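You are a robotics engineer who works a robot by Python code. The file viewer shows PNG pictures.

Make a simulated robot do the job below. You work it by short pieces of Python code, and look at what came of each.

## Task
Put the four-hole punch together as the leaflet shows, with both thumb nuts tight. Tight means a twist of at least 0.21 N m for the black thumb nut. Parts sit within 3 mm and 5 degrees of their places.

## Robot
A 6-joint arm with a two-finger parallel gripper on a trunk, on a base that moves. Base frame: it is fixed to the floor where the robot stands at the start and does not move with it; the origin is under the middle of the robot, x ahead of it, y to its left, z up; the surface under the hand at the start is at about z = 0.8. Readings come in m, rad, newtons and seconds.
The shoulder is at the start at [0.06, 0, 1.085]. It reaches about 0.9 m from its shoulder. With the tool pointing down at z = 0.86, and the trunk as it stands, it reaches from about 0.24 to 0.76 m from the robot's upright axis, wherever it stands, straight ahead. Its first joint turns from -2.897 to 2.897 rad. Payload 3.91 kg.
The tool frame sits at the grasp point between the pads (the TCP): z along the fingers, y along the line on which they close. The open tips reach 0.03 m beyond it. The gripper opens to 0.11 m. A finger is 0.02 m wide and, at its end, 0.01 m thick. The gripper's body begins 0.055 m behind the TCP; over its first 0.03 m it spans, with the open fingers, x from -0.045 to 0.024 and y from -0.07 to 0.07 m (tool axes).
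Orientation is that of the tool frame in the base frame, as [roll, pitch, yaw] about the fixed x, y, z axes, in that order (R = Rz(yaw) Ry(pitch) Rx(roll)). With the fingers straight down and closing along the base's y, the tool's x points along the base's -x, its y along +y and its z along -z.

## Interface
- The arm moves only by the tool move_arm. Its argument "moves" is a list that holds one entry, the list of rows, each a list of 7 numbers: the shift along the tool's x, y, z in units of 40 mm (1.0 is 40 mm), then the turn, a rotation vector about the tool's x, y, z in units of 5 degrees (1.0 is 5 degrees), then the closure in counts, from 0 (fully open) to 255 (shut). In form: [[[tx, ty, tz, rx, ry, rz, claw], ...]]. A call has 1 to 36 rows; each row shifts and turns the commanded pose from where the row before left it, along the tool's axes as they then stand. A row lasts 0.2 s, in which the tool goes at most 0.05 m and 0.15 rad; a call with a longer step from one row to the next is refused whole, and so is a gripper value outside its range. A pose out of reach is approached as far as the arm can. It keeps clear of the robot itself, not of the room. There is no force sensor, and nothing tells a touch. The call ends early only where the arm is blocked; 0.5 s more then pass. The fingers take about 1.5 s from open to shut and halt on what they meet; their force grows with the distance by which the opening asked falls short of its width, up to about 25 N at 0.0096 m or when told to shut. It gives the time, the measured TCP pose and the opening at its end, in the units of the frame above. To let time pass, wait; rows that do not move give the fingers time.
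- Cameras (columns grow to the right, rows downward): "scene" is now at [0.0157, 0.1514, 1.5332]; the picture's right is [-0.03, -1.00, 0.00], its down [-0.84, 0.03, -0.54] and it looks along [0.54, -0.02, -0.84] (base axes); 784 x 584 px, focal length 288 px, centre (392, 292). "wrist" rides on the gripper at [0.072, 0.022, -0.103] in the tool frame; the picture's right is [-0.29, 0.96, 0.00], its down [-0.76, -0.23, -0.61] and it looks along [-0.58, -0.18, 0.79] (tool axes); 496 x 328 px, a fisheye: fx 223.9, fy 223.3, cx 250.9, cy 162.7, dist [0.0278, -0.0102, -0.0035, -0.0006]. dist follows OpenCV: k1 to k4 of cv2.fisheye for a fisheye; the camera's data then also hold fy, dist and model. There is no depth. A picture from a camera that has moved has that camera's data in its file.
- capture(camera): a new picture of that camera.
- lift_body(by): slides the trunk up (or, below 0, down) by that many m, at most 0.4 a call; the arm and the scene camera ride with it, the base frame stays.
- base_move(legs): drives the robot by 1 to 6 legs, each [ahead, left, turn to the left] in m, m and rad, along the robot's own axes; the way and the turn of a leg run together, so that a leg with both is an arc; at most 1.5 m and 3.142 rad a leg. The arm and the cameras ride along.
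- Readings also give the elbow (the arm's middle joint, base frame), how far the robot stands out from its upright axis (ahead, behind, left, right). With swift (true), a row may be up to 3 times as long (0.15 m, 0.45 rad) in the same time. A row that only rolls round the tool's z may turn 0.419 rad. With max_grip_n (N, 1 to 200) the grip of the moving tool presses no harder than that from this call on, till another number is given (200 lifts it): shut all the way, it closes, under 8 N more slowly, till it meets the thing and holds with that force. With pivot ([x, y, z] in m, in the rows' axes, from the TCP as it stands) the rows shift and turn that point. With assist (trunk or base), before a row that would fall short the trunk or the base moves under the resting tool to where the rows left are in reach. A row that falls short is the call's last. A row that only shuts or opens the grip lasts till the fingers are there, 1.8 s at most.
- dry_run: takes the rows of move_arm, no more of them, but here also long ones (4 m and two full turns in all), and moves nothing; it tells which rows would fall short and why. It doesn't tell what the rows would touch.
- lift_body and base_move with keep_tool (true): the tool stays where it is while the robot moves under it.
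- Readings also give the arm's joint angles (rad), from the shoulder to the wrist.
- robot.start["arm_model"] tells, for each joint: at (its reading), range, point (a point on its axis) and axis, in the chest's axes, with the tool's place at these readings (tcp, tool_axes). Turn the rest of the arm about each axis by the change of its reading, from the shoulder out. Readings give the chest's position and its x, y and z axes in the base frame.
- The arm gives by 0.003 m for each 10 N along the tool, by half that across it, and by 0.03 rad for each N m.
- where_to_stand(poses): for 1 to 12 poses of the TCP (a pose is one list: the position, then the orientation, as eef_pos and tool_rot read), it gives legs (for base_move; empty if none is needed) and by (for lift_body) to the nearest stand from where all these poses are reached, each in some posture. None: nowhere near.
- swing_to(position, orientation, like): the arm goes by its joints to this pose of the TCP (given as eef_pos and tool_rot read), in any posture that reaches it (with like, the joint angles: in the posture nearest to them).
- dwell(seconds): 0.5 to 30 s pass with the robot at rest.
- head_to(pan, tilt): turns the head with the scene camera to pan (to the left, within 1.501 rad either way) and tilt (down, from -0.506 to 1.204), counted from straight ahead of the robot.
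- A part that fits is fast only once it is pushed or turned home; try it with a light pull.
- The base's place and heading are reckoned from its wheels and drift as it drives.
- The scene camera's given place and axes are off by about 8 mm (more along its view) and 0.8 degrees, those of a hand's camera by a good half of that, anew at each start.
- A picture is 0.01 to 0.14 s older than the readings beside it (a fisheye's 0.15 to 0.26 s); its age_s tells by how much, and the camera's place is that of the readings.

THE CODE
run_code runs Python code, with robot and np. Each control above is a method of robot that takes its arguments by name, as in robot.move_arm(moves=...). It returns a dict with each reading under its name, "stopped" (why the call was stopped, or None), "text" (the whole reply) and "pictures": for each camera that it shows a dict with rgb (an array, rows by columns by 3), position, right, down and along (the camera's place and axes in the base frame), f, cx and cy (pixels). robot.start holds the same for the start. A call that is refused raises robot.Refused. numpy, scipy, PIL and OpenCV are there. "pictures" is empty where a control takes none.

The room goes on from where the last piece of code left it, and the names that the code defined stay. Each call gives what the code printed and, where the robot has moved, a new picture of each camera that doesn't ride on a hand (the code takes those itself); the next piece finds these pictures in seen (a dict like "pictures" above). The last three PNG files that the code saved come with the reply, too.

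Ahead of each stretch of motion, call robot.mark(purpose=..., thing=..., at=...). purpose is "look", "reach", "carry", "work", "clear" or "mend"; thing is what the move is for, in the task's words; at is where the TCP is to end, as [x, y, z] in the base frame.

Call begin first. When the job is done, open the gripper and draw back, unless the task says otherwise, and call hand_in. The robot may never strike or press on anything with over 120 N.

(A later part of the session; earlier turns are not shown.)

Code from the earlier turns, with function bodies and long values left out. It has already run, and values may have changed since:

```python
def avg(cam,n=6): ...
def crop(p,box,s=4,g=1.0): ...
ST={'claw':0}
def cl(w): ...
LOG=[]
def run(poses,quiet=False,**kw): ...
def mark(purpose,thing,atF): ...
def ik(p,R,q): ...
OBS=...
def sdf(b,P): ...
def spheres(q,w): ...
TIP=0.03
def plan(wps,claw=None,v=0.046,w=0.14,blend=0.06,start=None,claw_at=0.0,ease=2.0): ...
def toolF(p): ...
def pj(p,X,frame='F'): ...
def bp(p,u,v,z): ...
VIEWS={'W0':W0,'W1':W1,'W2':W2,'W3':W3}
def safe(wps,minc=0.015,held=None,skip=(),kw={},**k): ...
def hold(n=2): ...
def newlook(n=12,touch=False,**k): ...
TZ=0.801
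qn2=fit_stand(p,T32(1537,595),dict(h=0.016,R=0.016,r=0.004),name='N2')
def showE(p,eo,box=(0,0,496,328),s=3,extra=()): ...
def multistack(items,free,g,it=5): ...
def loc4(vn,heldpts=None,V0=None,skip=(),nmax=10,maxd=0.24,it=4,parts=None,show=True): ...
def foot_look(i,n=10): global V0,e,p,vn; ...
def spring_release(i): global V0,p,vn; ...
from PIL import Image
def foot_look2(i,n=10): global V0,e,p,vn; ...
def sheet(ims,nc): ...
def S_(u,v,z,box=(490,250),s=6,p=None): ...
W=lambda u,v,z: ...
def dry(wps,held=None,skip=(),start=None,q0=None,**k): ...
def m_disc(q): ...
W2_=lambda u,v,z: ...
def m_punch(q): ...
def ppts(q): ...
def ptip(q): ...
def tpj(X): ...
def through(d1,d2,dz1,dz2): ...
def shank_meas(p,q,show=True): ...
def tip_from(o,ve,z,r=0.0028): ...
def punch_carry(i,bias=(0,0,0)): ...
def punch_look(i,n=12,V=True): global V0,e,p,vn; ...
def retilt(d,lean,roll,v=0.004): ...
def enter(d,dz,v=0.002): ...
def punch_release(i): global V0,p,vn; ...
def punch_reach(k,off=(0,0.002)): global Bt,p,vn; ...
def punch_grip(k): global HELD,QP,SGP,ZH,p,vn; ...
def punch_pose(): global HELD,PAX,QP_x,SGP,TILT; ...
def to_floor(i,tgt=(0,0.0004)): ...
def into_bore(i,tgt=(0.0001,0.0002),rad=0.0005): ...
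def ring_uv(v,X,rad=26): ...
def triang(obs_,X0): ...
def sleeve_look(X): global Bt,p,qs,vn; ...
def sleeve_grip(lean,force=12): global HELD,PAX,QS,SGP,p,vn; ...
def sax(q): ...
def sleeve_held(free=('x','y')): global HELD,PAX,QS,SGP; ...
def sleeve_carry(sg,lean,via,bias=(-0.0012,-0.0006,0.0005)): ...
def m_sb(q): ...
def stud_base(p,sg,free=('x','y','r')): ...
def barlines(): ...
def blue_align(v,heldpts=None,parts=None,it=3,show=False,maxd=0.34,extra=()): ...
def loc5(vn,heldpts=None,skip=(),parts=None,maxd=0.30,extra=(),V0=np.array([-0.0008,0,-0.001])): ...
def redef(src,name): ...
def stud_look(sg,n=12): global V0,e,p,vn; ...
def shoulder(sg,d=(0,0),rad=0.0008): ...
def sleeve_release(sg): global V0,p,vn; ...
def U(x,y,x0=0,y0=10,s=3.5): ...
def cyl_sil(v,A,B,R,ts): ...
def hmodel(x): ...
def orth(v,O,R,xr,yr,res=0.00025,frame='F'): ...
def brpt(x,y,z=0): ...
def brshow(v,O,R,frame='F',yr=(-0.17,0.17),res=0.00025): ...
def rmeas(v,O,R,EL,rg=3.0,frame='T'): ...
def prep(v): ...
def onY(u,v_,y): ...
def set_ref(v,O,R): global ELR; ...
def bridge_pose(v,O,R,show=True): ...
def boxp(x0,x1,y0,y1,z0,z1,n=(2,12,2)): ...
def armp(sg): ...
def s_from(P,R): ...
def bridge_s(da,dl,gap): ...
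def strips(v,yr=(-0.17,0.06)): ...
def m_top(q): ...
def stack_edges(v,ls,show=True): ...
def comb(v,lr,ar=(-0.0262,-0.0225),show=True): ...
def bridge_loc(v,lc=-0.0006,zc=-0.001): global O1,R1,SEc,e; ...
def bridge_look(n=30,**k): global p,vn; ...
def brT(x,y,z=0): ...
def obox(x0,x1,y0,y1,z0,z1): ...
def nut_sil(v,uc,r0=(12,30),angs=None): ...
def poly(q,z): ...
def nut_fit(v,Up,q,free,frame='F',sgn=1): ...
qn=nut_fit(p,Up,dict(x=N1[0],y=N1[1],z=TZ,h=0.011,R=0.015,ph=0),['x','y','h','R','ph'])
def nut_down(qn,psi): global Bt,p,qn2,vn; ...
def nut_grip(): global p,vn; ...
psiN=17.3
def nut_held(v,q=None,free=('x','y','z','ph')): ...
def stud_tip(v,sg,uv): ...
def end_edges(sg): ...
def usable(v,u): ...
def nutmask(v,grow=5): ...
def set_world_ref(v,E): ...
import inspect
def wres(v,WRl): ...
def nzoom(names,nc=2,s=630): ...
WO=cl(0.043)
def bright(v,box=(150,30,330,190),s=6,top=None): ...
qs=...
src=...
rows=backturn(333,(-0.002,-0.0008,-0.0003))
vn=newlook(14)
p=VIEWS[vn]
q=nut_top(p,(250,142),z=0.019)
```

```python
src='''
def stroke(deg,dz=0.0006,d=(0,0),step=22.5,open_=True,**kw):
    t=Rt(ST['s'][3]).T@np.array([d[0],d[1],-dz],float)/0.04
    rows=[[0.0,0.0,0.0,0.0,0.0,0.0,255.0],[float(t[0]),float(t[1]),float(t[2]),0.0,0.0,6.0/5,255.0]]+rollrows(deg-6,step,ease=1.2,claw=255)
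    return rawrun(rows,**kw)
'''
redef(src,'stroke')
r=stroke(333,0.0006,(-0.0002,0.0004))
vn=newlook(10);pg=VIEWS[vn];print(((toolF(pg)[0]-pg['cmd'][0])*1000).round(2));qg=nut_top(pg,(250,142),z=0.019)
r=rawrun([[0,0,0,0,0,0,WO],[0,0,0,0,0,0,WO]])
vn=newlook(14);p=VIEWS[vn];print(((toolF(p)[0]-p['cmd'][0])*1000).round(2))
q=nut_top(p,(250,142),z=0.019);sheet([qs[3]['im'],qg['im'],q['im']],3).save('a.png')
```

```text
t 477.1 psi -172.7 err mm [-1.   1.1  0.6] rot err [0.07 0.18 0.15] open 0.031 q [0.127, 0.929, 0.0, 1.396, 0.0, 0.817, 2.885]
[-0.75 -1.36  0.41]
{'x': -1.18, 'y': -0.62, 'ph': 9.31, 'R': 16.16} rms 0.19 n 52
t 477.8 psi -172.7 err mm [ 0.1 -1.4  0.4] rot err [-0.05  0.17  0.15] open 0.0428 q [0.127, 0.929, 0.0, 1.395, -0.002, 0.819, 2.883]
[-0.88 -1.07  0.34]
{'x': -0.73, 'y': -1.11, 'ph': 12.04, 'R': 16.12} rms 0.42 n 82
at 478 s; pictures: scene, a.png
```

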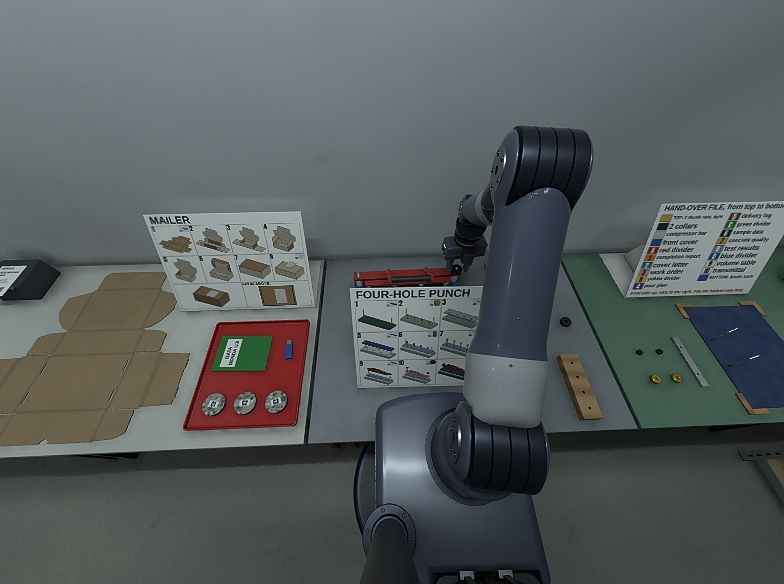

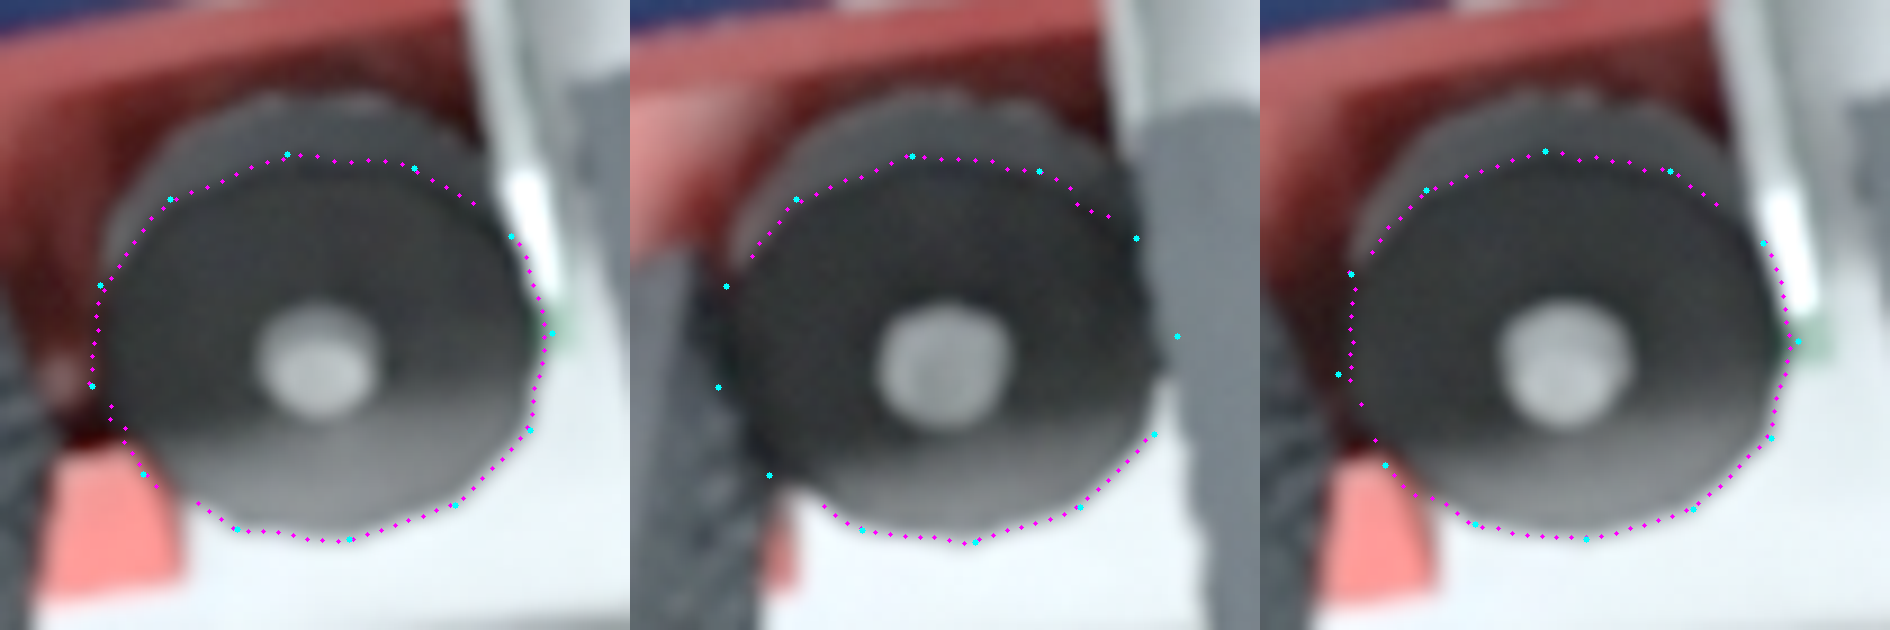

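```python
src='''
def protr(v,q,Rs=0.0033):
    # height of the stud tip above the nut's top face, from the tip's far edge
    uc=pj(v,[q['x'],q['y'],q['z']-0.003],'T');U=radedge(v,uc,(2.5,10),range(50,131,8),sign=-1)
    def f(x):
        E=ConvexHull(pj(v,circ(q['x'],q['y'],q['z']-x[0],Rs),'T')).equations;return (U@E[:,:2].T+E[:,2]).max(1)
    s=least_squares(f,[0.003],x_scale=1e-3);return s.x[0]*1000
'''
redef(src,'protr')
for n_,q_ in (('W225',qs[1]),('W226',qs[2]),('W227',qs[3]),('W229',qg),('W230',q)): print(n_,round(protr(VIEWS[n_],q_),2))
sheet([bright(VIEWS['W227'],(180,50,320,180),5),bright(p,(180,50,320,180),5)],2).save('a.png')
```

```text
W225 1.63
W226 1.92
W227 1.98
W229 3.13
W230 3.24
at 478 s; pictures: a.png
```

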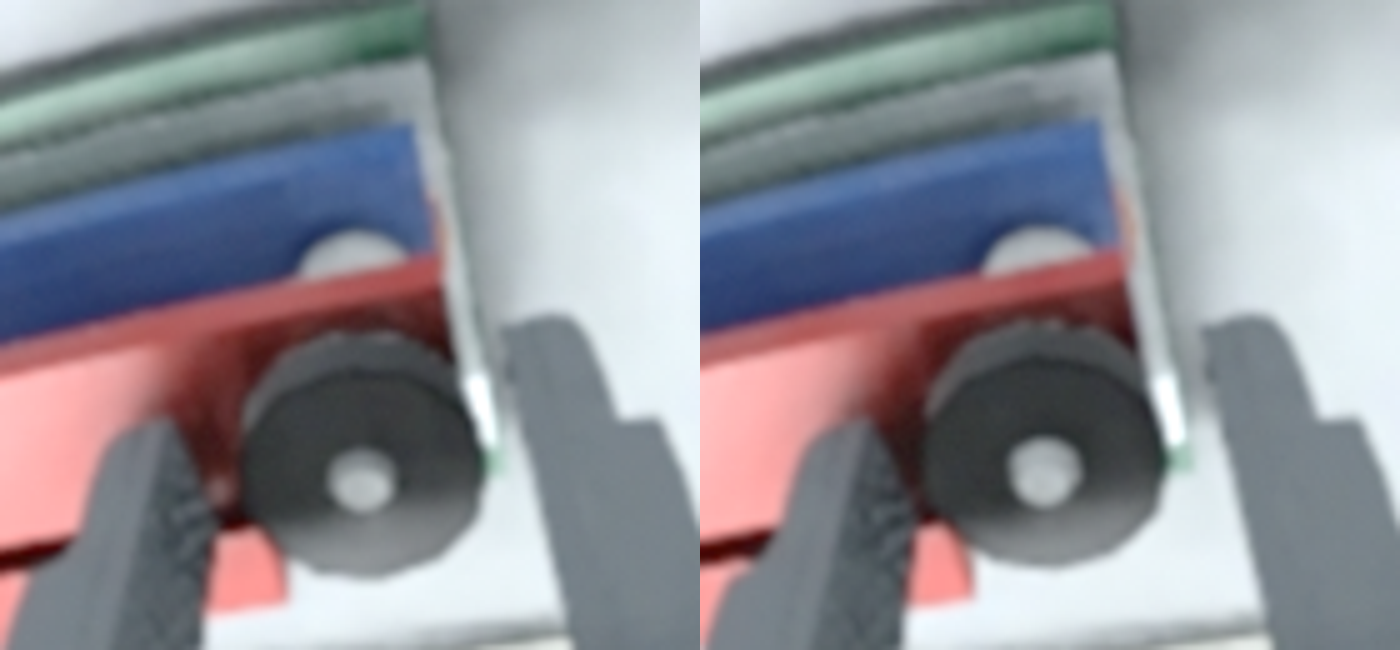

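```python
src='''
def cycle(back=333,fwd=333,dz=0.0008,d=(0,0),step=22.5,z=0.019,**kw):
    global vn,p,q
    Z=[0.0]*6;rows=[] if ST['claw']<250 else [Z+[WO]]
    t=Rt(ST['s'][3]).T@np.array([d[0],d[1],-dz],float)/0.04
    rows+=[[float(t[0]),float(t[1]),float(t[2]),0.0,0.0,-7/5,WO]]+rollrows(-(back-7),23.5,ease=1.0,claw=WO)
    rows2=[Z+[255.0]]+rollrows(fwd,step,ease=1.3,claw=255)
    if len(rows+rows2)<=36: r=rawrun(rows+rows2,**kw)
    else: rawrun(rows,quiet=True);r=rawrun(rows2,**kw)
    vn=newlook(12);p=VIEWS[vn];P,Q=toolF(p);q=nut_top(p,(250,141),z=z);q['pr']=protr(p,q)
    print(vn,'protrusion %.2f'%q['pr'],'cam-cmd',((P-p['cmd'][0])*1000).round(2),'yaw lag %.2f'%Rot.from_matrix(Q@p['cmd'][1].T).as_rotvec(degrees=True)[2],'tips z %.4f'%ST['s'][2])
    return q
'''
redef(src,'cycle')
mark('work','black thumb nut on the right stud',ST['p']-[0,0,0.0016])
q3=cycle();assert q3['pr']>4.0
q4=cycle()
sheet([qg['im'],q3['im'],q4['im']],3).save('a.png')
```

```text
t 485.7 psi -172.7 err mm [-0.8 -0.9 -1. ] rot err [ 0.07  0.18 -0.2 ] open 0.0298 q [0.127, 0.935, 0.0, 1.389, 0.002, 0.819, 2.89]
{'x': 2.74, 'y': 1.01, 'ph': 16.81, 'R': 15.71} rms 0.67 n 42
W231 protrusion 6.83 cam-cmd [-0.33 -0.23 -1.09] yaw lag -0.27 tips z 0.8981
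t 493.7 psi -172.7 err mm [-1.4 -1.  -0.6] rot err [ 0.03 -0.05  0.03] open 0.0304 q [0.126, 0.934, 0.0, 1.398, 0.0, 0.806, 2.887]
{'x': 0.01, 'y': 3.34, 'ph': 23.4, 'R': 16.0} rms 0.68 n 25
W232 protrusion 8.52 cam-cmd [-1.51 -0.84 -1.47] yaw lag 0.02 tips z 0.8973
at 494 s; pictures: scene, a.png
```

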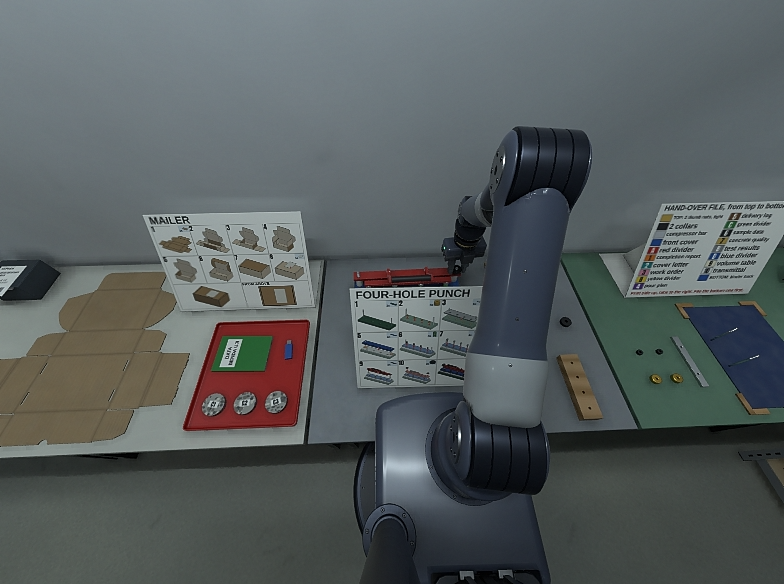

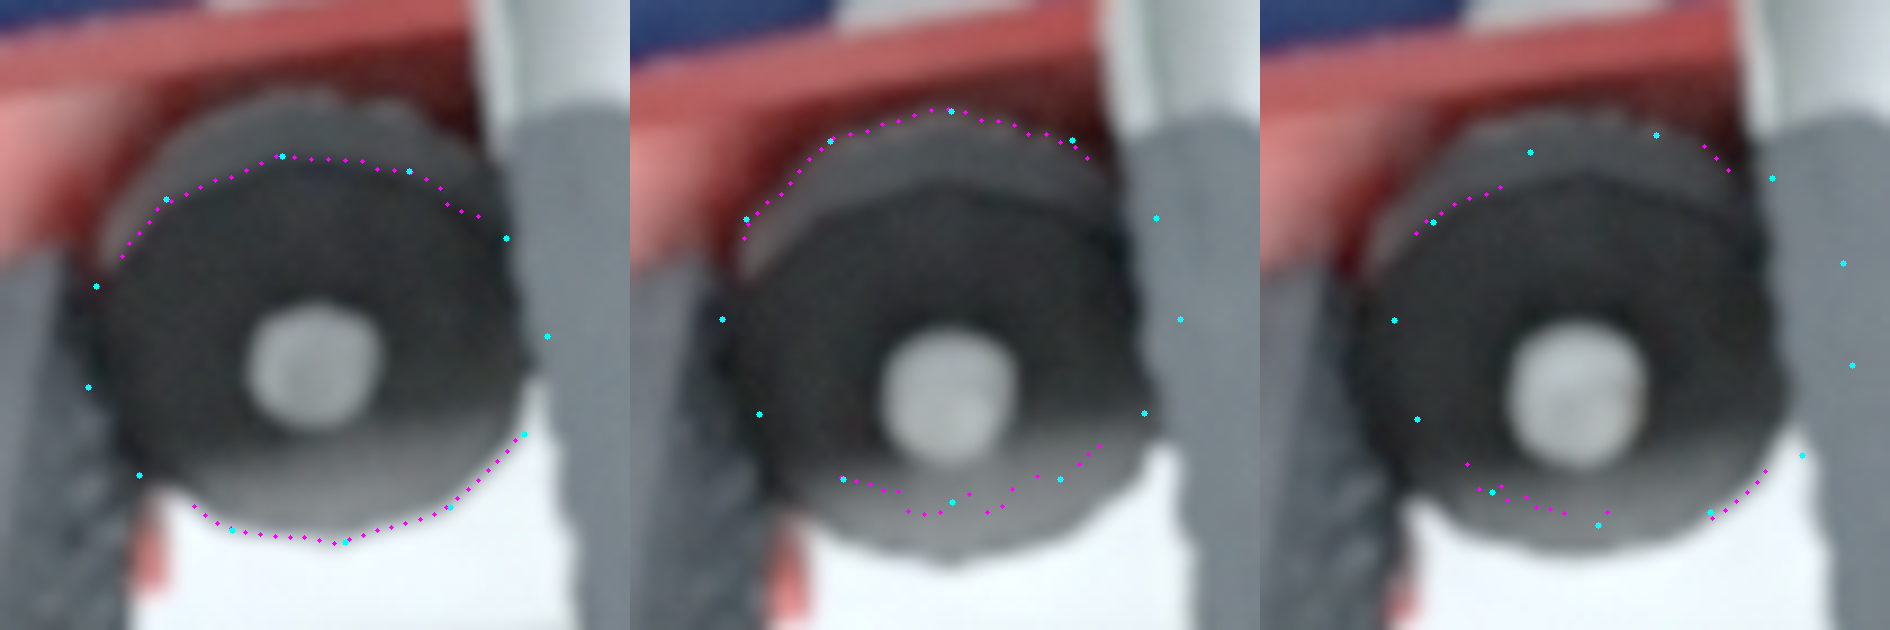

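```python
src='''
def nut_meas(v,z=0.019):
    e=radedge(v,np.array([250.0,141.0]),(15,29),range(80,101,5),sign=1);uc=(249.7,e[:,1].mean()-21.3)
    q=nut_top(v,uc,z=z,R=0.01615);q['pr']=protr(v,q);return q
'''
redef(src,'nut_meas')
redef(inspect.getsource(protr).replace("q['z']-0.003],'T');U=radedge(v,uc,(2.5,10)","q['z']-0.005],'T');U=radedge(v,uc,(1.5,11)"),'protr')
redef(inspect.getsource(cycle).replace("q=nut_top(p,(250,141),z=z);q['pr']=protr(p,q)","q=nut_meas(p,z)"),'cycle')
Qs=[nut_meas(VIEWS[n_]) for n_ in ('W226','W229','W231','W232')];print([round(x['pr'],2) for x in Qs])
sheet([x['im'] for x in Qs],2).save('a.png')
```

```text
{'x': 0.77, 'y': -0.16, 'ph': 7.48} rms 0.30 n 45
{'x': -1.18, 'y': -0.62, 'ph': 9.31} rms 0.19 n 52
{'x': -2.47, 'y': -0.72, 'ph': 15.95} rms 0.37 n 48
{'x': -1.81, 'y': -0.66, 'ph': 15.88} rms 0.33 n 49
[np.float64(2.1), np.float64(3.07), np.float64(4.35), np.float64(5.66)]
at 494 s; pictures: a.png
```

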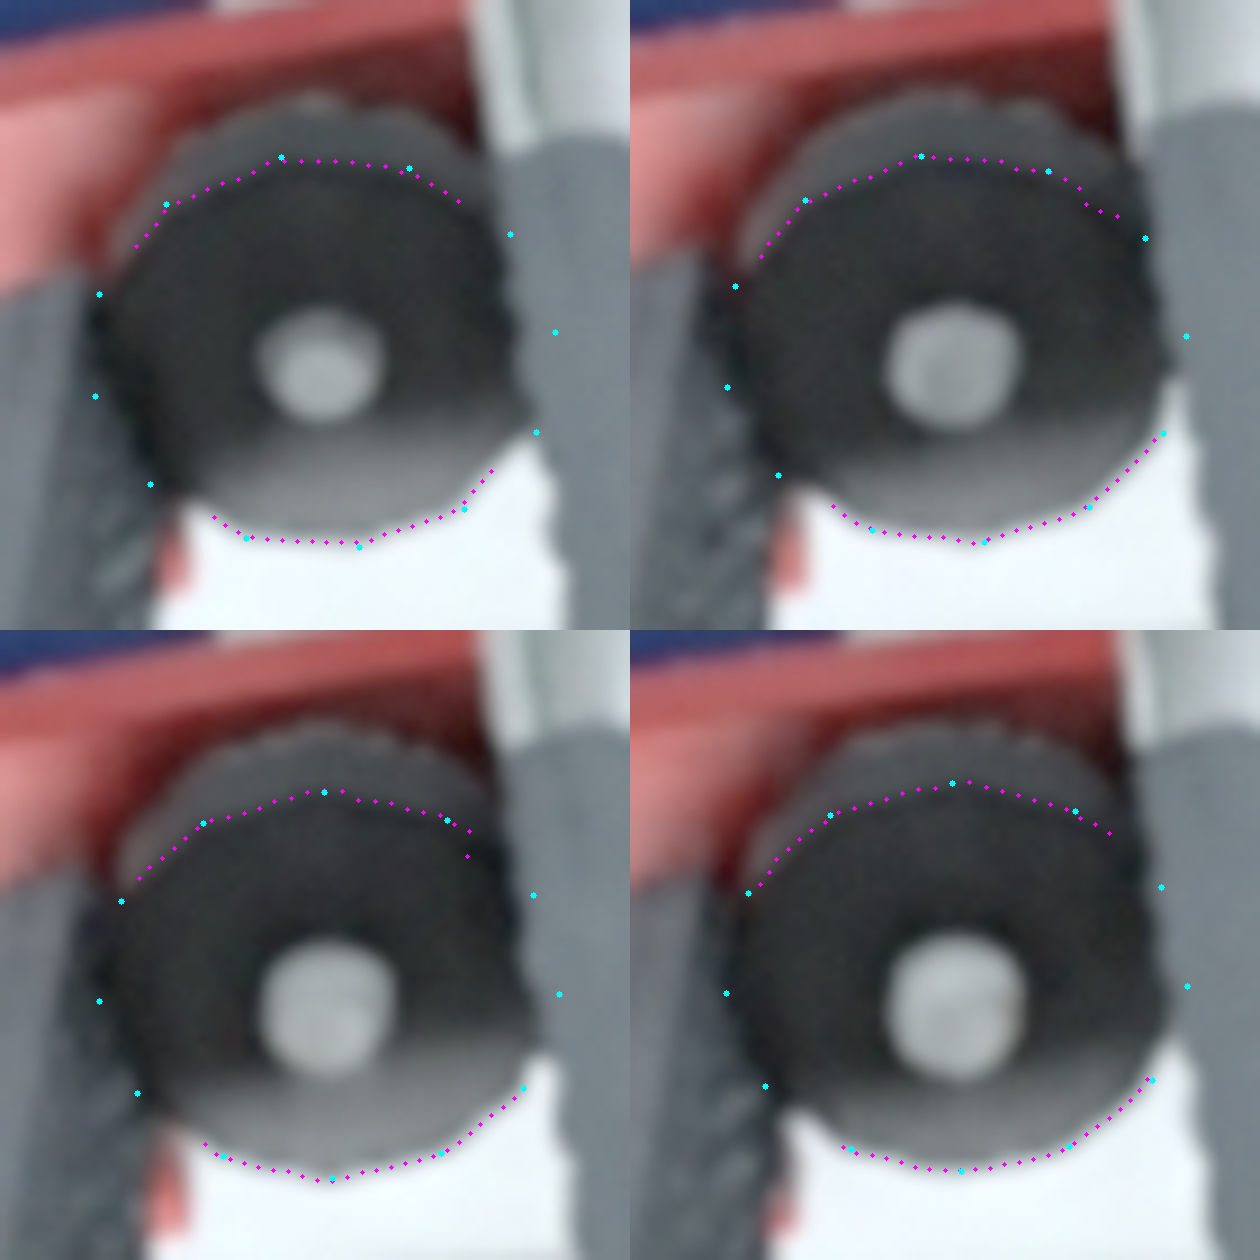

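```python
q5=cycle(dz=0.0006);sheet([Qs[3]['im'],q5['im']],2).save('a.png')
```

```text
t 501.9 psi -172.7 err mm [-0.6 -0.7  0.8] rot err [0.32 0.04 1.07] open 0.0301 q [0.131, 0.934, 0.0, 1.396, 0.009, 0.813, 2.857]
{'x': -0.34, 'y': -0.59, 'ph': 19.32} rms 0.21 n 48
W233 protrusion 6.35 cam-cmd [-2.13 -1.25  0.24] yaw lag 1.14 tips z 0.8967
at 502 s; pictures: scene, a.png
```

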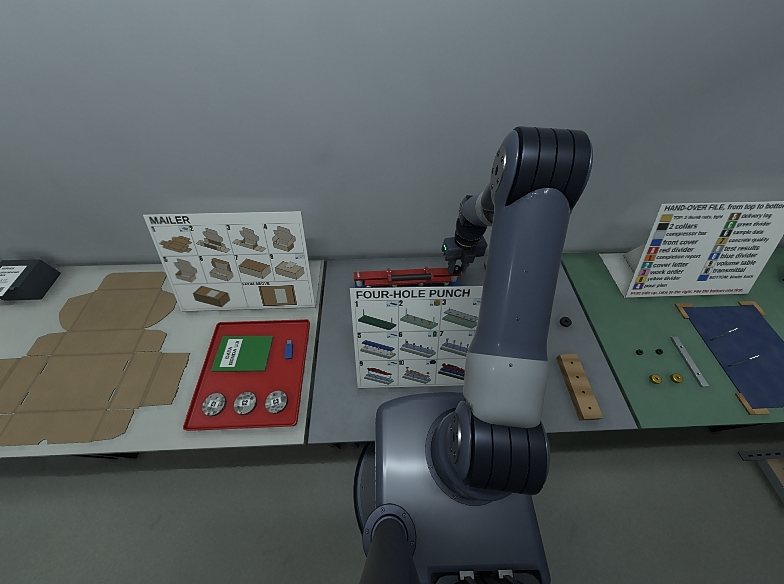

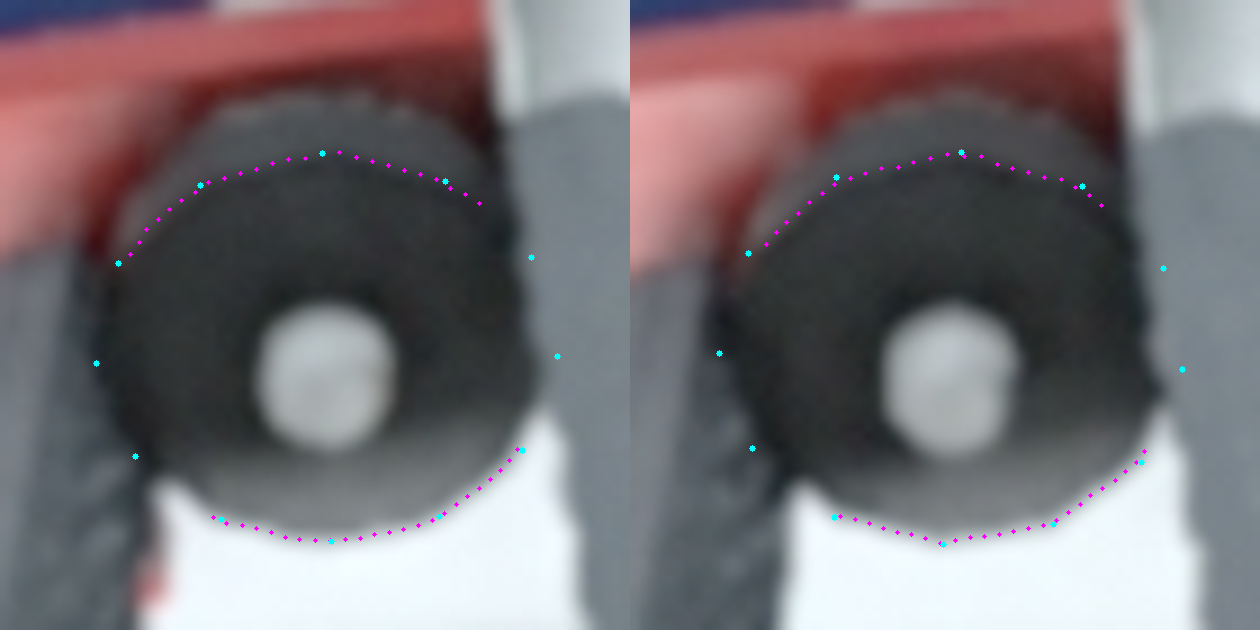

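```python
sheet([bright(VIEWS['W232'],(0,0,496,328),2.2),bright(p,(0,0,496,328),2.2)],1).save('a.png')
sc=avg('scene',6);crop(sc,(330,230,510,310),7).save('b.png')
```

```text
at 502 s; pictures: a.png, b.png
```

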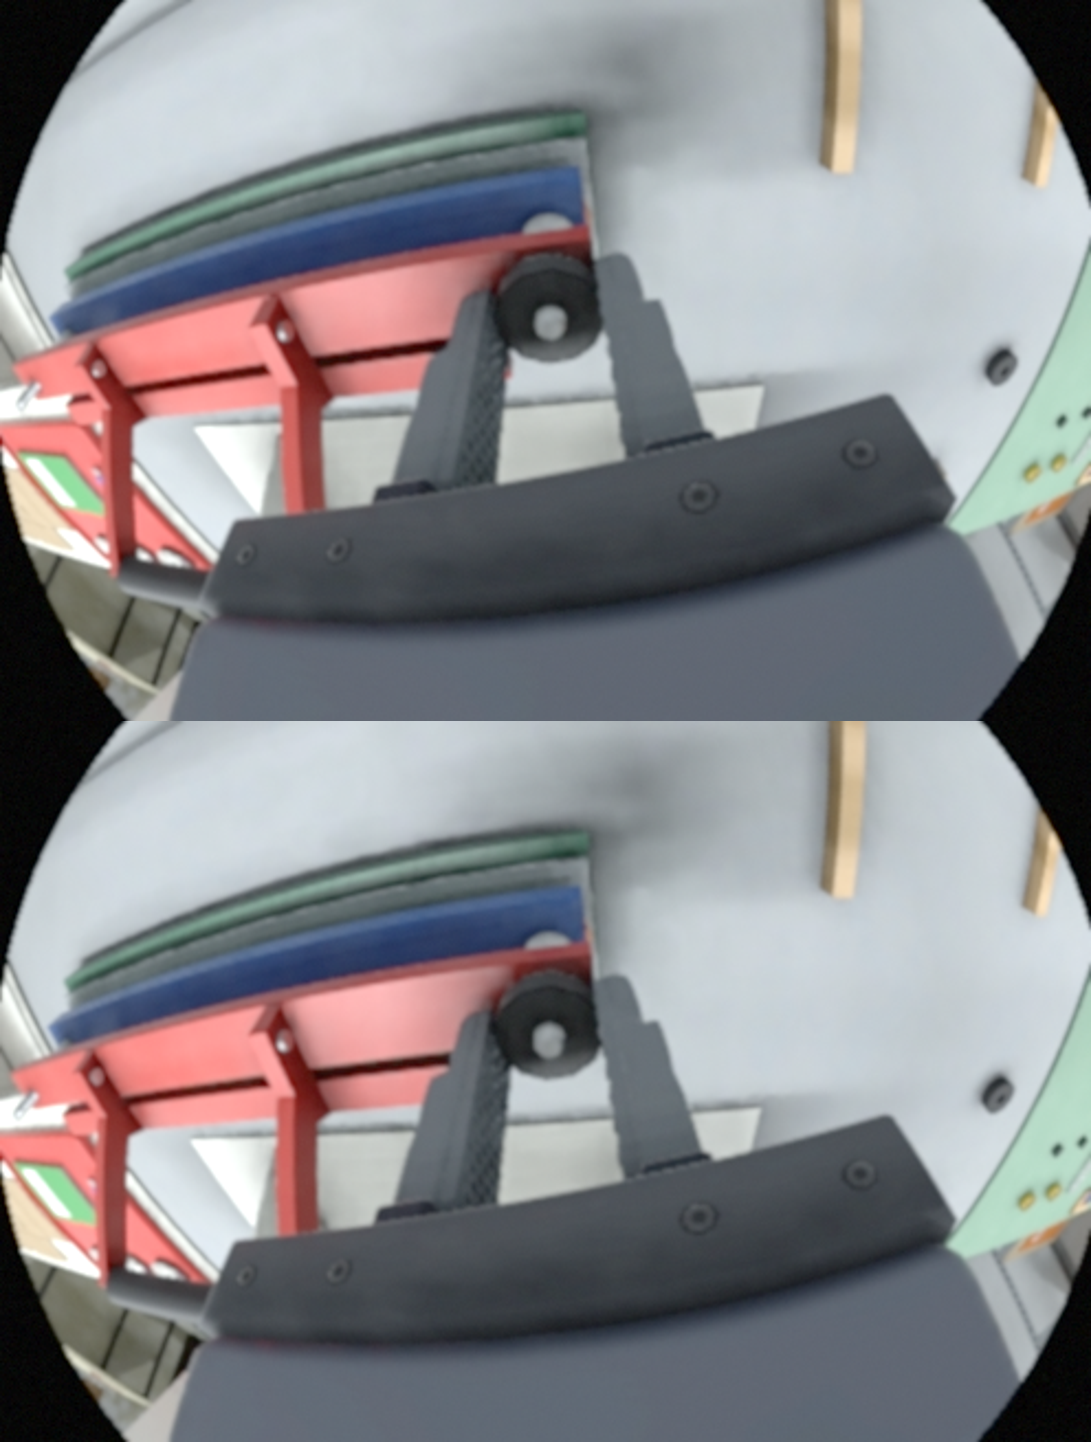

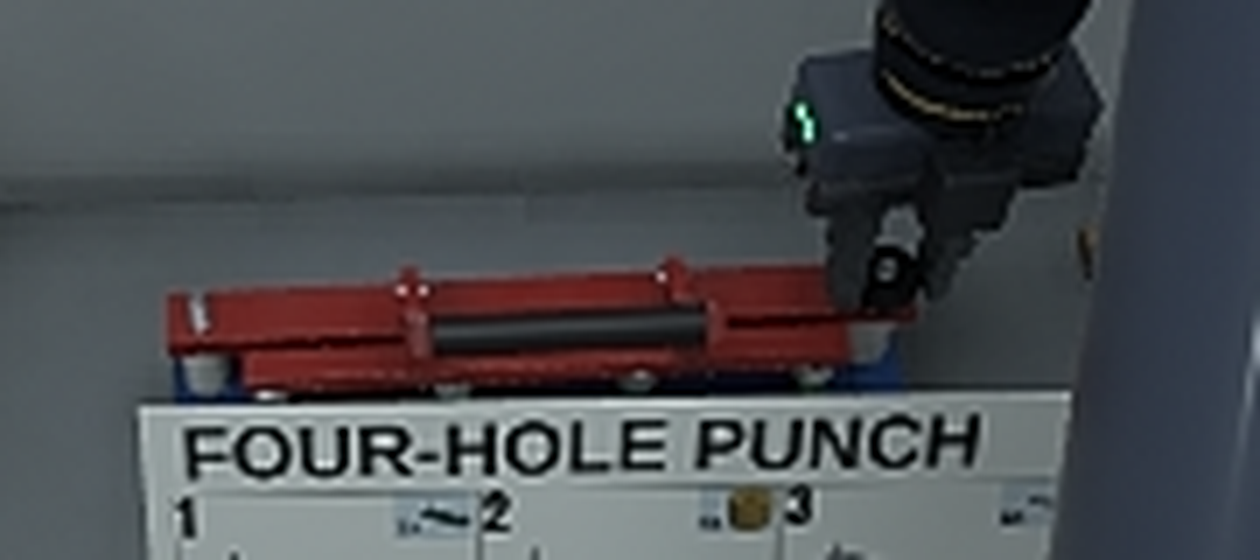

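```python
src='''
def bgreg(va,vb,boxes,z):
    # hand motion between two views from background patches on the plane z (rotation about the vertical, shift)
    A=va['rgbf'].mean(2).astype(np.float32);B=vb['rgbf'].mean(2).astype(np.float32);Pa=[];Pb=[]
    for (u,v_),zz in zip(boxes,z):
        h=11;T=A[v_-h:v_+h+1,u-h:u+h+1];best=None
        S=B[v_-h-8:v_+h+9,u-h-8:u+h+9];m=cv2.matchTemplate(S,T,cv2.TM_CCOEFF_NORMED);k=np.unravel_index(m.argmax(),m.shape)
        Wm=np.array([[1,0,k[1]],[0,1,k[0]]],np.float32)
        try: cc,Wm=cv2.findTransformECC(T,S,Wm,cv2.MOTION_TRANSLATION,(3,100,1e-6),None,1)
        except cv2.error: continue
        if cc<0.9: continue
        d=Wm[:,2]-8;Pa.append(bp(va,u,v_,zz));Pb.append([u+d[0],v_+d[1]])
    Pa=np.array(Pa);Pb=np.array(Pb);P0,Q0_=vtool(va);w=dict(vb)
    def f(x):
        w['tool']=(P0+x[:3]*1e-3,Rot.from_rotvec(np.radians(x[3:])).as_matrix()@Q0_);return np.r_[((pj(w,Pa)-Pb)/0.1).ravel(),x[:3]/2,x[3:5]/0.3]
    s=least_squares(f,np.zeros(6),loss='soft_l1');sd=np.sqrt(np.diag(np.linalg.inv(s.jac.T@s.jac)))
    print('n',len(Pa),'motion mm/deg',s.x.round(2),'sd',sd.round(2),'rms px %.2f'%(0.1*np.sqrt(np.mean(s.fun[:2*len(Pa)]**2))));return s.x
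'''
redef(src,'bgreg')
BX=[(382,76),(471,82),(454,167),(346,177),(91,195),(265,54),(476,212),(34,122),(22,212)];BZ=[0.81,0.81,0.808,0.803,0.803,0.82,0.805,0.82,0.81]
x=bgreg(VIEWS['W232'],VIEWS['W233'],BX,BZ)
mark('clear','black thumb nut on the right stud',ST['p'])
r=rawrun([[0,0,0,0,0,0,WO],[0,0,0,0,0,0,WO]])
vn=newlook(14);p=VIEWS[vn]
x=bgreg(VIEWS['W232'],p,BX,BZ);q6=nut_meas(p);print(q6['pr'])
sheet([q5['im'],q6['im']],2).save('a.png');bright(p,(425,140,485,200),12).save('b.png')
```

```text
n 9 motion mm/deg [-0.21 -0.51  0.79  0.43  0.23  1.03] sd [0.13 0.14 0.13 0.02 0.05 0.02] rms px 0.10
t 502.6 psi -172.7 err mm [-1.1 -2.9  1.4] rot err [0.36 0.16 0.26] open 0.0428 q [0.131, 0.932, 0.0, 1.395, 0.009, 0.817, 2.871]
n 8 motion mm/deg [-0.77  0.14  2.64  0.28 -0.12 -3.33] sd [0.26 0.2  0.37 0.04 0.13 0.03] rms px 0.27
{'x': 0.48, 'y': -1.17, 'ph': 15.23} rms 0.55 n 83
6.210591439423147
at 503 s; pictures: scene, a.png, b.png
```

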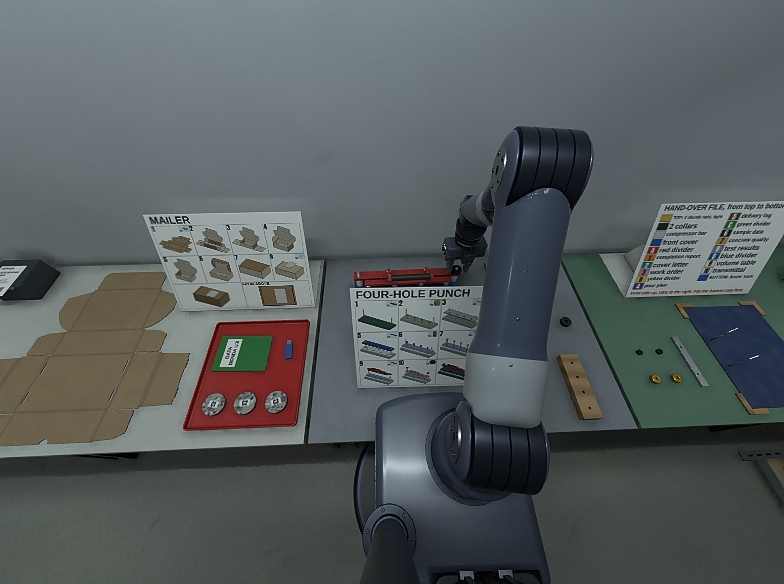

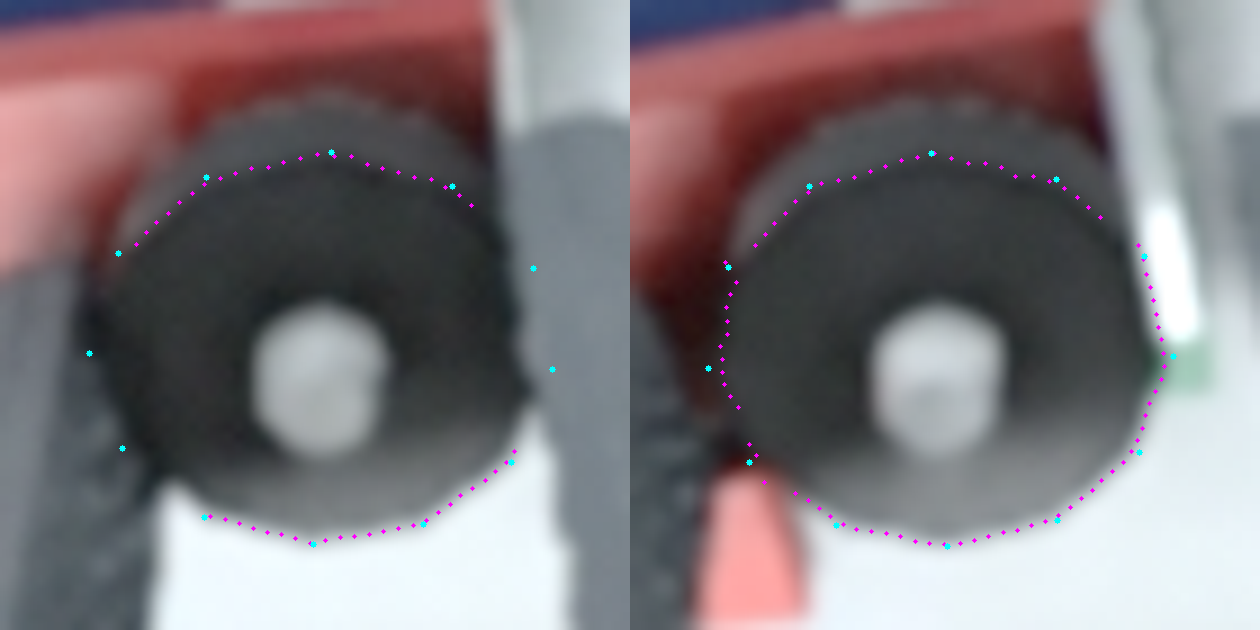

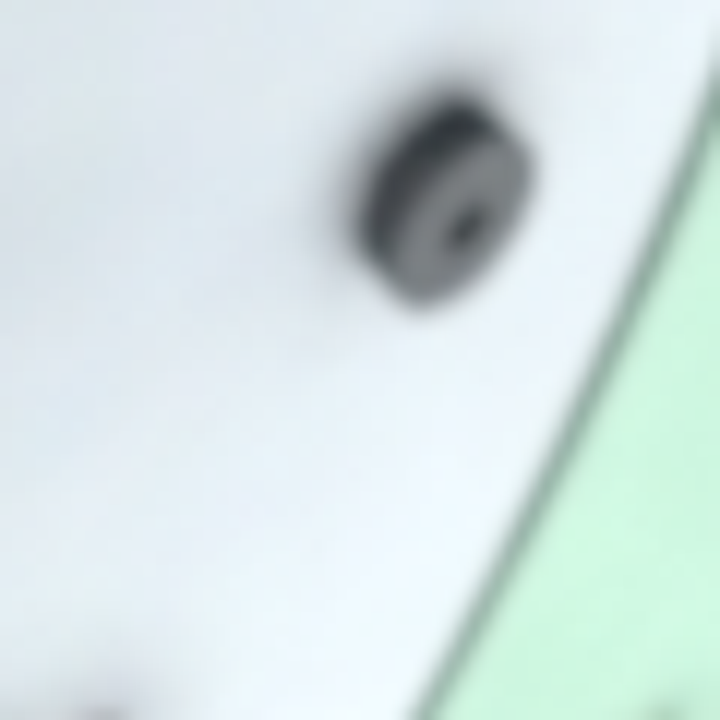

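```python
for n_ in ('W226','W227','W229','W230','W231','W233','W234'):
    print(n_,round(VIEWS[n_]['w'],4),end=' ');x=bgreg(VIEWS['W232'],VIEWS[n_],BX,BZ)
sheet([bright(VIEWS['W230'],(0,0,496,328),2.2),bright(p,(0,0,496,328),2.2)],1).save('a.png')
```

```text
W226 0.0289 n 8 motion mm/deg [-0.96  0.94  6.88 -0.22  0.16 -3.  ] sd [0.19 0.24 0.19 0.04 0.09 0.02] rms px 0.23
W227 0.0429 n 8 motion mm/deg [ 0.7   1.91  4.72  0.01 -0.2  -3.71] sd [0.26 0.24 0.18 0.04 0.1  0.03] rms px 0.31
W229 0.031 n 9 motion mm/deg [-0.05  0.17  3.48 -0.01  0.05 -1.06] sd [0.15 0.11 0.15 0.02 0.06 0.02] rms px 0.11
W230 0.0428 n 8 motion mm/deg [-0.35  0.2   4.3  -0.1  -0.07 -3.45] sd [0.16 0.14 0.19 0.03 0.08 0.02] rms px 0.24
W231 0.0298 n 9 motion mm/deg [ 0.7   0.41  1.62  0.11  0.34 -2.63] sd [0.19 0.12 0.2  0.03 0.07 0.02] rms px 0.17
W233 0.0301 n 9 motion mm/deg [-0.21 -0.51  0.79  0.43  0.23  1.03] sd [0.13 0.14 0.13 0.02 0.05 0.02] rms px 0.10
W234 0.0428 n 8 motion mm/deg [-0.77  0.14  2.64  0.28 -0.12 -3.33] sd [0.26 0.2  0.37 0.04 0.13 0.03] rms px 0.27
at 503 s; pictures: a.png
```

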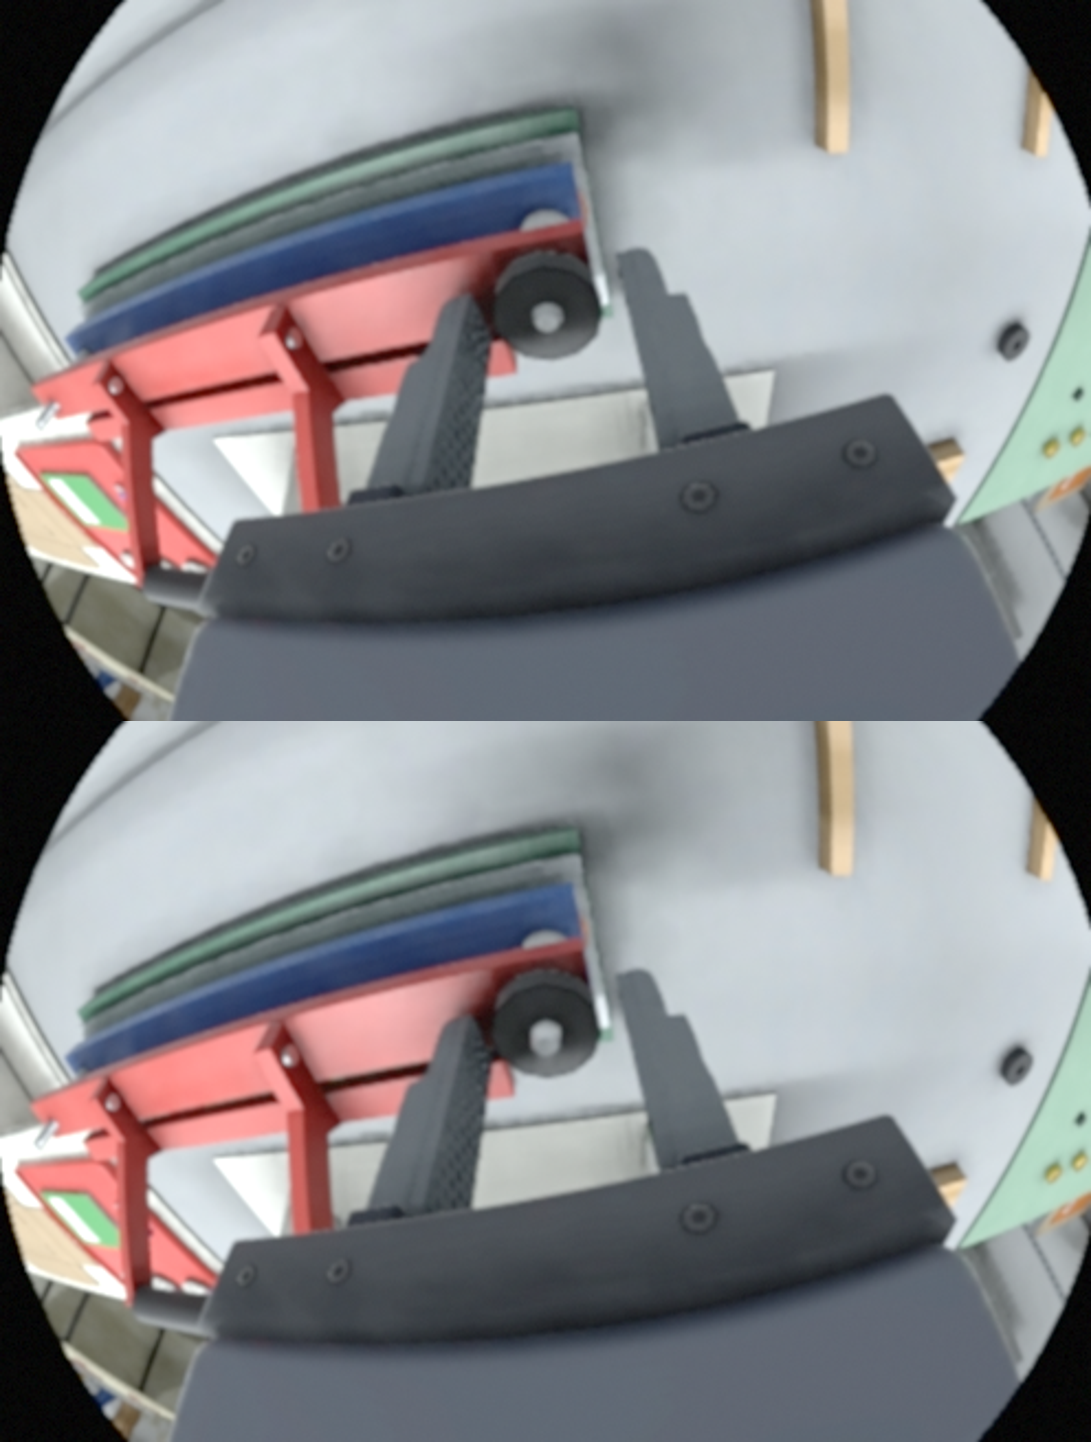

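```python
print(list(OBS.keys()));print(OBS['N2'])
for n_ in ('W227','W230','W234'):
    v=VIEWS[n_];g=v['rgbf'].mean(2);b=g[140:172,448:474];w=np.clip(np.median(b)*0.62-b,0,None);yy,xx=np.mgrid[140:172,448:474];u=((w>0)*xx).sum()/(w>0).sum(),((w>0)*yy).sum()/(w>0).sum()
    t=v.pop('tool',None);print(n_,u,bp(v,*u,0.806))
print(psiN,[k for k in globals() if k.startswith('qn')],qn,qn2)
for P_,R_,r_ in LOG[-40:]: print(r_['time_s'],(P_+TIP*R_[:,2]).round(4),round(np.degrees(np.arctan2(-R_[1,0],-R_[0,0])),1),r_['opening'],r_['joint angles'][6])
```

```text
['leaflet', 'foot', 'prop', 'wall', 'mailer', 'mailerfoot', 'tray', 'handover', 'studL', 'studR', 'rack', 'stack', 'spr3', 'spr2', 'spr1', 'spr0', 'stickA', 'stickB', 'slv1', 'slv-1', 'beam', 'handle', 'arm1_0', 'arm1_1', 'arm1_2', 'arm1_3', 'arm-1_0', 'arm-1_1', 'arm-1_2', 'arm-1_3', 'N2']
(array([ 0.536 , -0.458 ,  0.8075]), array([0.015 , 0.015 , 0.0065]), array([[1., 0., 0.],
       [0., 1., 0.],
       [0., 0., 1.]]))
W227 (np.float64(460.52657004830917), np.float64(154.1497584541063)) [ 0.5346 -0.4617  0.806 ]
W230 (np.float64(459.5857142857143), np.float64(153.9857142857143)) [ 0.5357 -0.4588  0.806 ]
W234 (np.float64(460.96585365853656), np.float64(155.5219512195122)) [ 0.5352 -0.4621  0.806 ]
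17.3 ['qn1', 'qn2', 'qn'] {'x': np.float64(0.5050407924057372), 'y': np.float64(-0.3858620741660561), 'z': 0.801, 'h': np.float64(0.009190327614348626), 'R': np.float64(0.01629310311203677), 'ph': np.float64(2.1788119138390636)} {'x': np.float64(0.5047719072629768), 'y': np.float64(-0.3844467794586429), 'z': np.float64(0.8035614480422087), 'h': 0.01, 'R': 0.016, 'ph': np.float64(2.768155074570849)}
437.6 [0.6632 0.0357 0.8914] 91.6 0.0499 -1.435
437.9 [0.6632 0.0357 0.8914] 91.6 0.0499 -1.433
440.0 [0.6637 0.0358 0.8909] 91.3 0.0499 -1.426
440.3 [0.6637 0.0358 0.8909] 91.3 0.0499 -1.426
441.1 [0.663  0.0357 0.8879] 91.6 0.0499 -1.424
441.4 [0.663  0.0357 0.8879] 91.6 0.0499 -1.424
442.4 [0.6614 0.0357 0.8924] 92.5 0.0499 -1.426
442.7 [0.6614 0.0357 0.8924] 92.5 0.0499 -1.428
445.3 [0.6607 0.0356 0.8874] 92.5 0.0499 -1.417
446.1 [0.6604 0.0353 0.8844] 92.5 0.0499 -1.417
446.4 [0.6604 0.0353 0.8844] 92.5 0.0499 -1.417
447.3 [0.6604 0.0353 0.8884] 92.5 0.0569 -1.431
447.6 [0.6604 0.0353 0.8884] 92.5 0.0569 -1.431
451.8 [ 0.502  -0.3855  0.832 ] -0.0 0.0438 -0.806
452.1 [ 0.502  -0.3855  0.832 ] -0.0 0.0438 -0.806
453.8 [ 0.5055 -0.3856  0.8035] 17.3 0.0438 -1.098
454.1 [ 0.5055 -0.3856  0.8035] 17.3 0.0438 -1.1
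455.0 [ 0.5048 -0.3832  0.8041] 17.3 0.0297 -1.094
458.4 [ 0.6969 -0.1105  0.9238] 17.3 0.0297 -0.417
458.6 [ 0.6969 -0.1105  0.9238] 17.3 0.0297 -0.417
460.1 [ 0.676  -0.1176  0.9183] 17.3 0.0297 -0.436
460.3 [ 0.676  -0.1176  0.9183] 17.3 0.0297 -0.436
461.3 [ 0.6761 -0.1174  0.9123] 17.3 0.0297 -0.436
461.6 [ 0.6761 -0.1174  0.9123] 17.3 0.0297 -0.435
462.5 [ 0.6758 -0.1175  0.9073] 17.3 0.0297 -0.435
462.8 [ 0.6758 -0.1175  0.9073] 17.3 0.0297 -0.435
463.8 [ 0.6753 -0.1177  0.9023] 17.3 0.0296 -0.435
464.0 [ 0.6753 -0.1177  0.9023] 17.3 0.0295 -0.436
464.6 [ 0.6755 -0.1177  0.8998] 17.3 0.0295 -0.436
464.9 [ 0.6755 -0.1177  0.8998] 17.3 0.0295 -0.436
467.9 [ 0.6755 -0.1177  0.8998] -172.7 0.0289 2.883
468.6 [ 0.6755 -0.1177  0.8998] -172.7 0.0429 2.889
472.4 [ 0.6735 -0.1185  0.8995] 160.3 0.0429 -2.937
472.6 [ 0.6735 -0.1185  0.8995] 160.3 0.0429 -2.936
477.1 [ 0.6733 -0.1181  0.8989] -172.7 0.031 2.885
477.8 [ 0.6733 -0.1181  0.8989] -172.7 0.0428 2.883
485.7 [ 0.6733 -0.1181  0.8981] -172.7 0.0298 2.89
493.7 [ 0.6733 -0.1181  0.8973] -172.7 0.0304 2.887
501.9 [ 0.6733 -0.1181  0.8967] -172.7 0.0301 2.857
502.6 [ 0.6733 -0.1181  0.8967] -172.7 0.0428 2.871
at 503 s; pictures: none, as the robot has not moved
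```

```python
OBS['nutR']=(np.array([0.6738,-0.1185,0.899]),np.array([0.012,0.012,0.006]),np.eye(3))
s0=ST['s'].copy()
wps=[(s0[0],s0[1],0.938,-172.7,0,0),(0.665,-0.24,0.955,-120,0,0),(0.62,-0.37,0.945,-65,0,0),(0.54,-0.455,0.885,-10,0,0),(0.5325,-0.460,0.832,0,0,0)]
SKP=('nutR','studR','beam','slv-1','stack')
po,s=plan(wps,v=0.04,w=0.147,blend=[0.012,0.05,0.05,0.03]);print(len(po));print(dry(po) if False else '')
q_=np.array(ST['r']['joint angles'])
for i,(P_,R_,c_) in enumerate(po):
    q_,e=ik(P_,R_,q_);sp,PP,QQ=spheres(q_,0.043);ds=sorted((sdf(b,X).min()-rad,kk,o) for kk,(X,rad) in sp.items() for o,b in OBS.items())
    print(i,(P_+TIP*R_[:,2]).round(3),'q7 %.2f'%q_[6],['%s/%s %.0f'%(k,o,d*1000) for d,k,o in ds[:3]])
```

```text
23

0 [ 0.673 -0.118  0.913] q7 2.89 ['fing/nutR 11', 'fing/studR 16', 'fing/beam 20']
1 [ 0.673 -0.127  0.939] q7 2.80 ['fing/studR 26', 'cam/wall 28', 'fing/nutR 34']
2 [ 0.671 -0.146  0.942] q7 2.62 ['fing/studR 27', 'cam/wall 29', 'fing/nutR 37']
3 [ 0.67  -0.165  0.945] q7 2.44 ['cam/wall 31', 'fing/studR 32', 'fing/nutR 40']
4 [ 0.669 -0.185  0.947] q7 2.25 ['cam/wall 36', 'fing/studR 46', 'fing/nutR 48']
5 [ 0.667 -0.204  0.95 ] q7 2.07 ['cam/wall 42', 'fing/nutR 64', 'fing/studR 65']
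6 [ 0.665 -0.224  0.952] q7 1.89 ['cam/wall 51', 'body/wall 81', 'body/leaflet 81']
7 [ 0.661 -0.243  0.952] q7 1.70 ['cam/wall 63', 'body/leaflet 78', 'body/wall 82']
8 [ 0.656 -0.263  0.953] q7 1.52 ['cam/wall 76', 'body/leaflet 81', 'body/wall 86']
9 [ 0.65  -0.282  0.952] q7 1.33 ['body/leaflet 84', 'cam/wall 92', 'body/wall 93']
10 [ 0.644 -0.302  0.95 ] q7 1.15 ['body/leaflet 79', 'body/wall 102', 'fing/leaflet 110']
11 [ 0.637 -0.322  0.949] q7 0.96 ['body/leaflet 83', 'body/wall 107', 'fing/leaflet 114']
12 [ 0.629 -0.341  0.946] q7 0.78 ['body/leaflet 96', 'cam/leaflet 106', 'body/wall 109']
13 [ 0.621 -0.358  0.943] q7 0.60 ['cam/leaflet 88', 'body/leaflet 113', 'body/wall 114']
14 [ 0.611 -0.375  0.937] q7 0.42 ['cam/leaflet 72', 'body/wall 122', 'body/leaflet 129']
15 [ 0.601 -0.39   0.93 ] q7 0.24 ['cam/leaflet 63', 'fing/N2 123', 'fing/stickB 131']
16 [ 0.589 -0.403  0.922] q7 0.06 ['cam/leaflet 63', 'fing/N2 110', 'fing/stickB 129']
17 [ 0.577 -0.416  0.913] q7 -0.12 ['cam/leaflet 74', 'fing/N2 99', 'body/leaflet 129']
18 [ 0.565 -0.429  0.903] q7 -0.30 ['fing/N2 89', 'cam/leaflet 93', 'body/leaflet 129']
19 [ 0.553 -0.442  0.894] q7 -0.48 ['fing/N2 80', 'cam/leaflet 115', 'fing/rack 127']
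20 [ 0.542 -0.453  0.877] q7 -0.65 ['fing/N2 63', 'fing/rack 115', 'cam/leaflet 137']
21 [ 0.535 -0.459  0.848] q7 -0.80 ['fing/N2 34', 'fing/rack 101', 'body/N2 119']
22 [ 0.532 -0.46   0.832] q7 -0.85 ['fing/N2 19', 'fing/rack 95', 'body/N2 103']
at 503 s; pictures: none, as the robot has not moved
```

```python
mark('reach','second black thumb nut',(0.535,-0.46,0.834))
r=safe(wps,minc=0.01,v=0.04,w=0.147,blend=[0.012,0.05,0.05,0.03]);run(hold(1),quiet=True)
vn=newlook(16);p=VIEWS[vn];P,Q=toolF(p);p['tool']=(P+[-0.0008,0,-0.001],Q)
uc=pj(p,[0.5355,-0.460,TZ+0.008]);print(uc)
showE(p,[],(170,40,330,200),6,[np.array([0.5355,-0.460,TZ+0.008])]).save('a.png')
```

```text
rows 23 ik 0.0000 lim 0.12 fing/nutR 11@0, fing/studR 16@0, fing/N2 19@22, fing/beam 20@0
t 508.2 meas [ 0.5357 -0.4619  0.8614] err mm [ 3.2 -1.9 -0.6] rot err [0.26 0.06 0.21] open 0.0428 q [0.85, 1.147, 0.0, 1.19, 0.002, 0.81, -0.855]
[253.0002 117.5256]
at 509 s; pictures: scene, a.png
```

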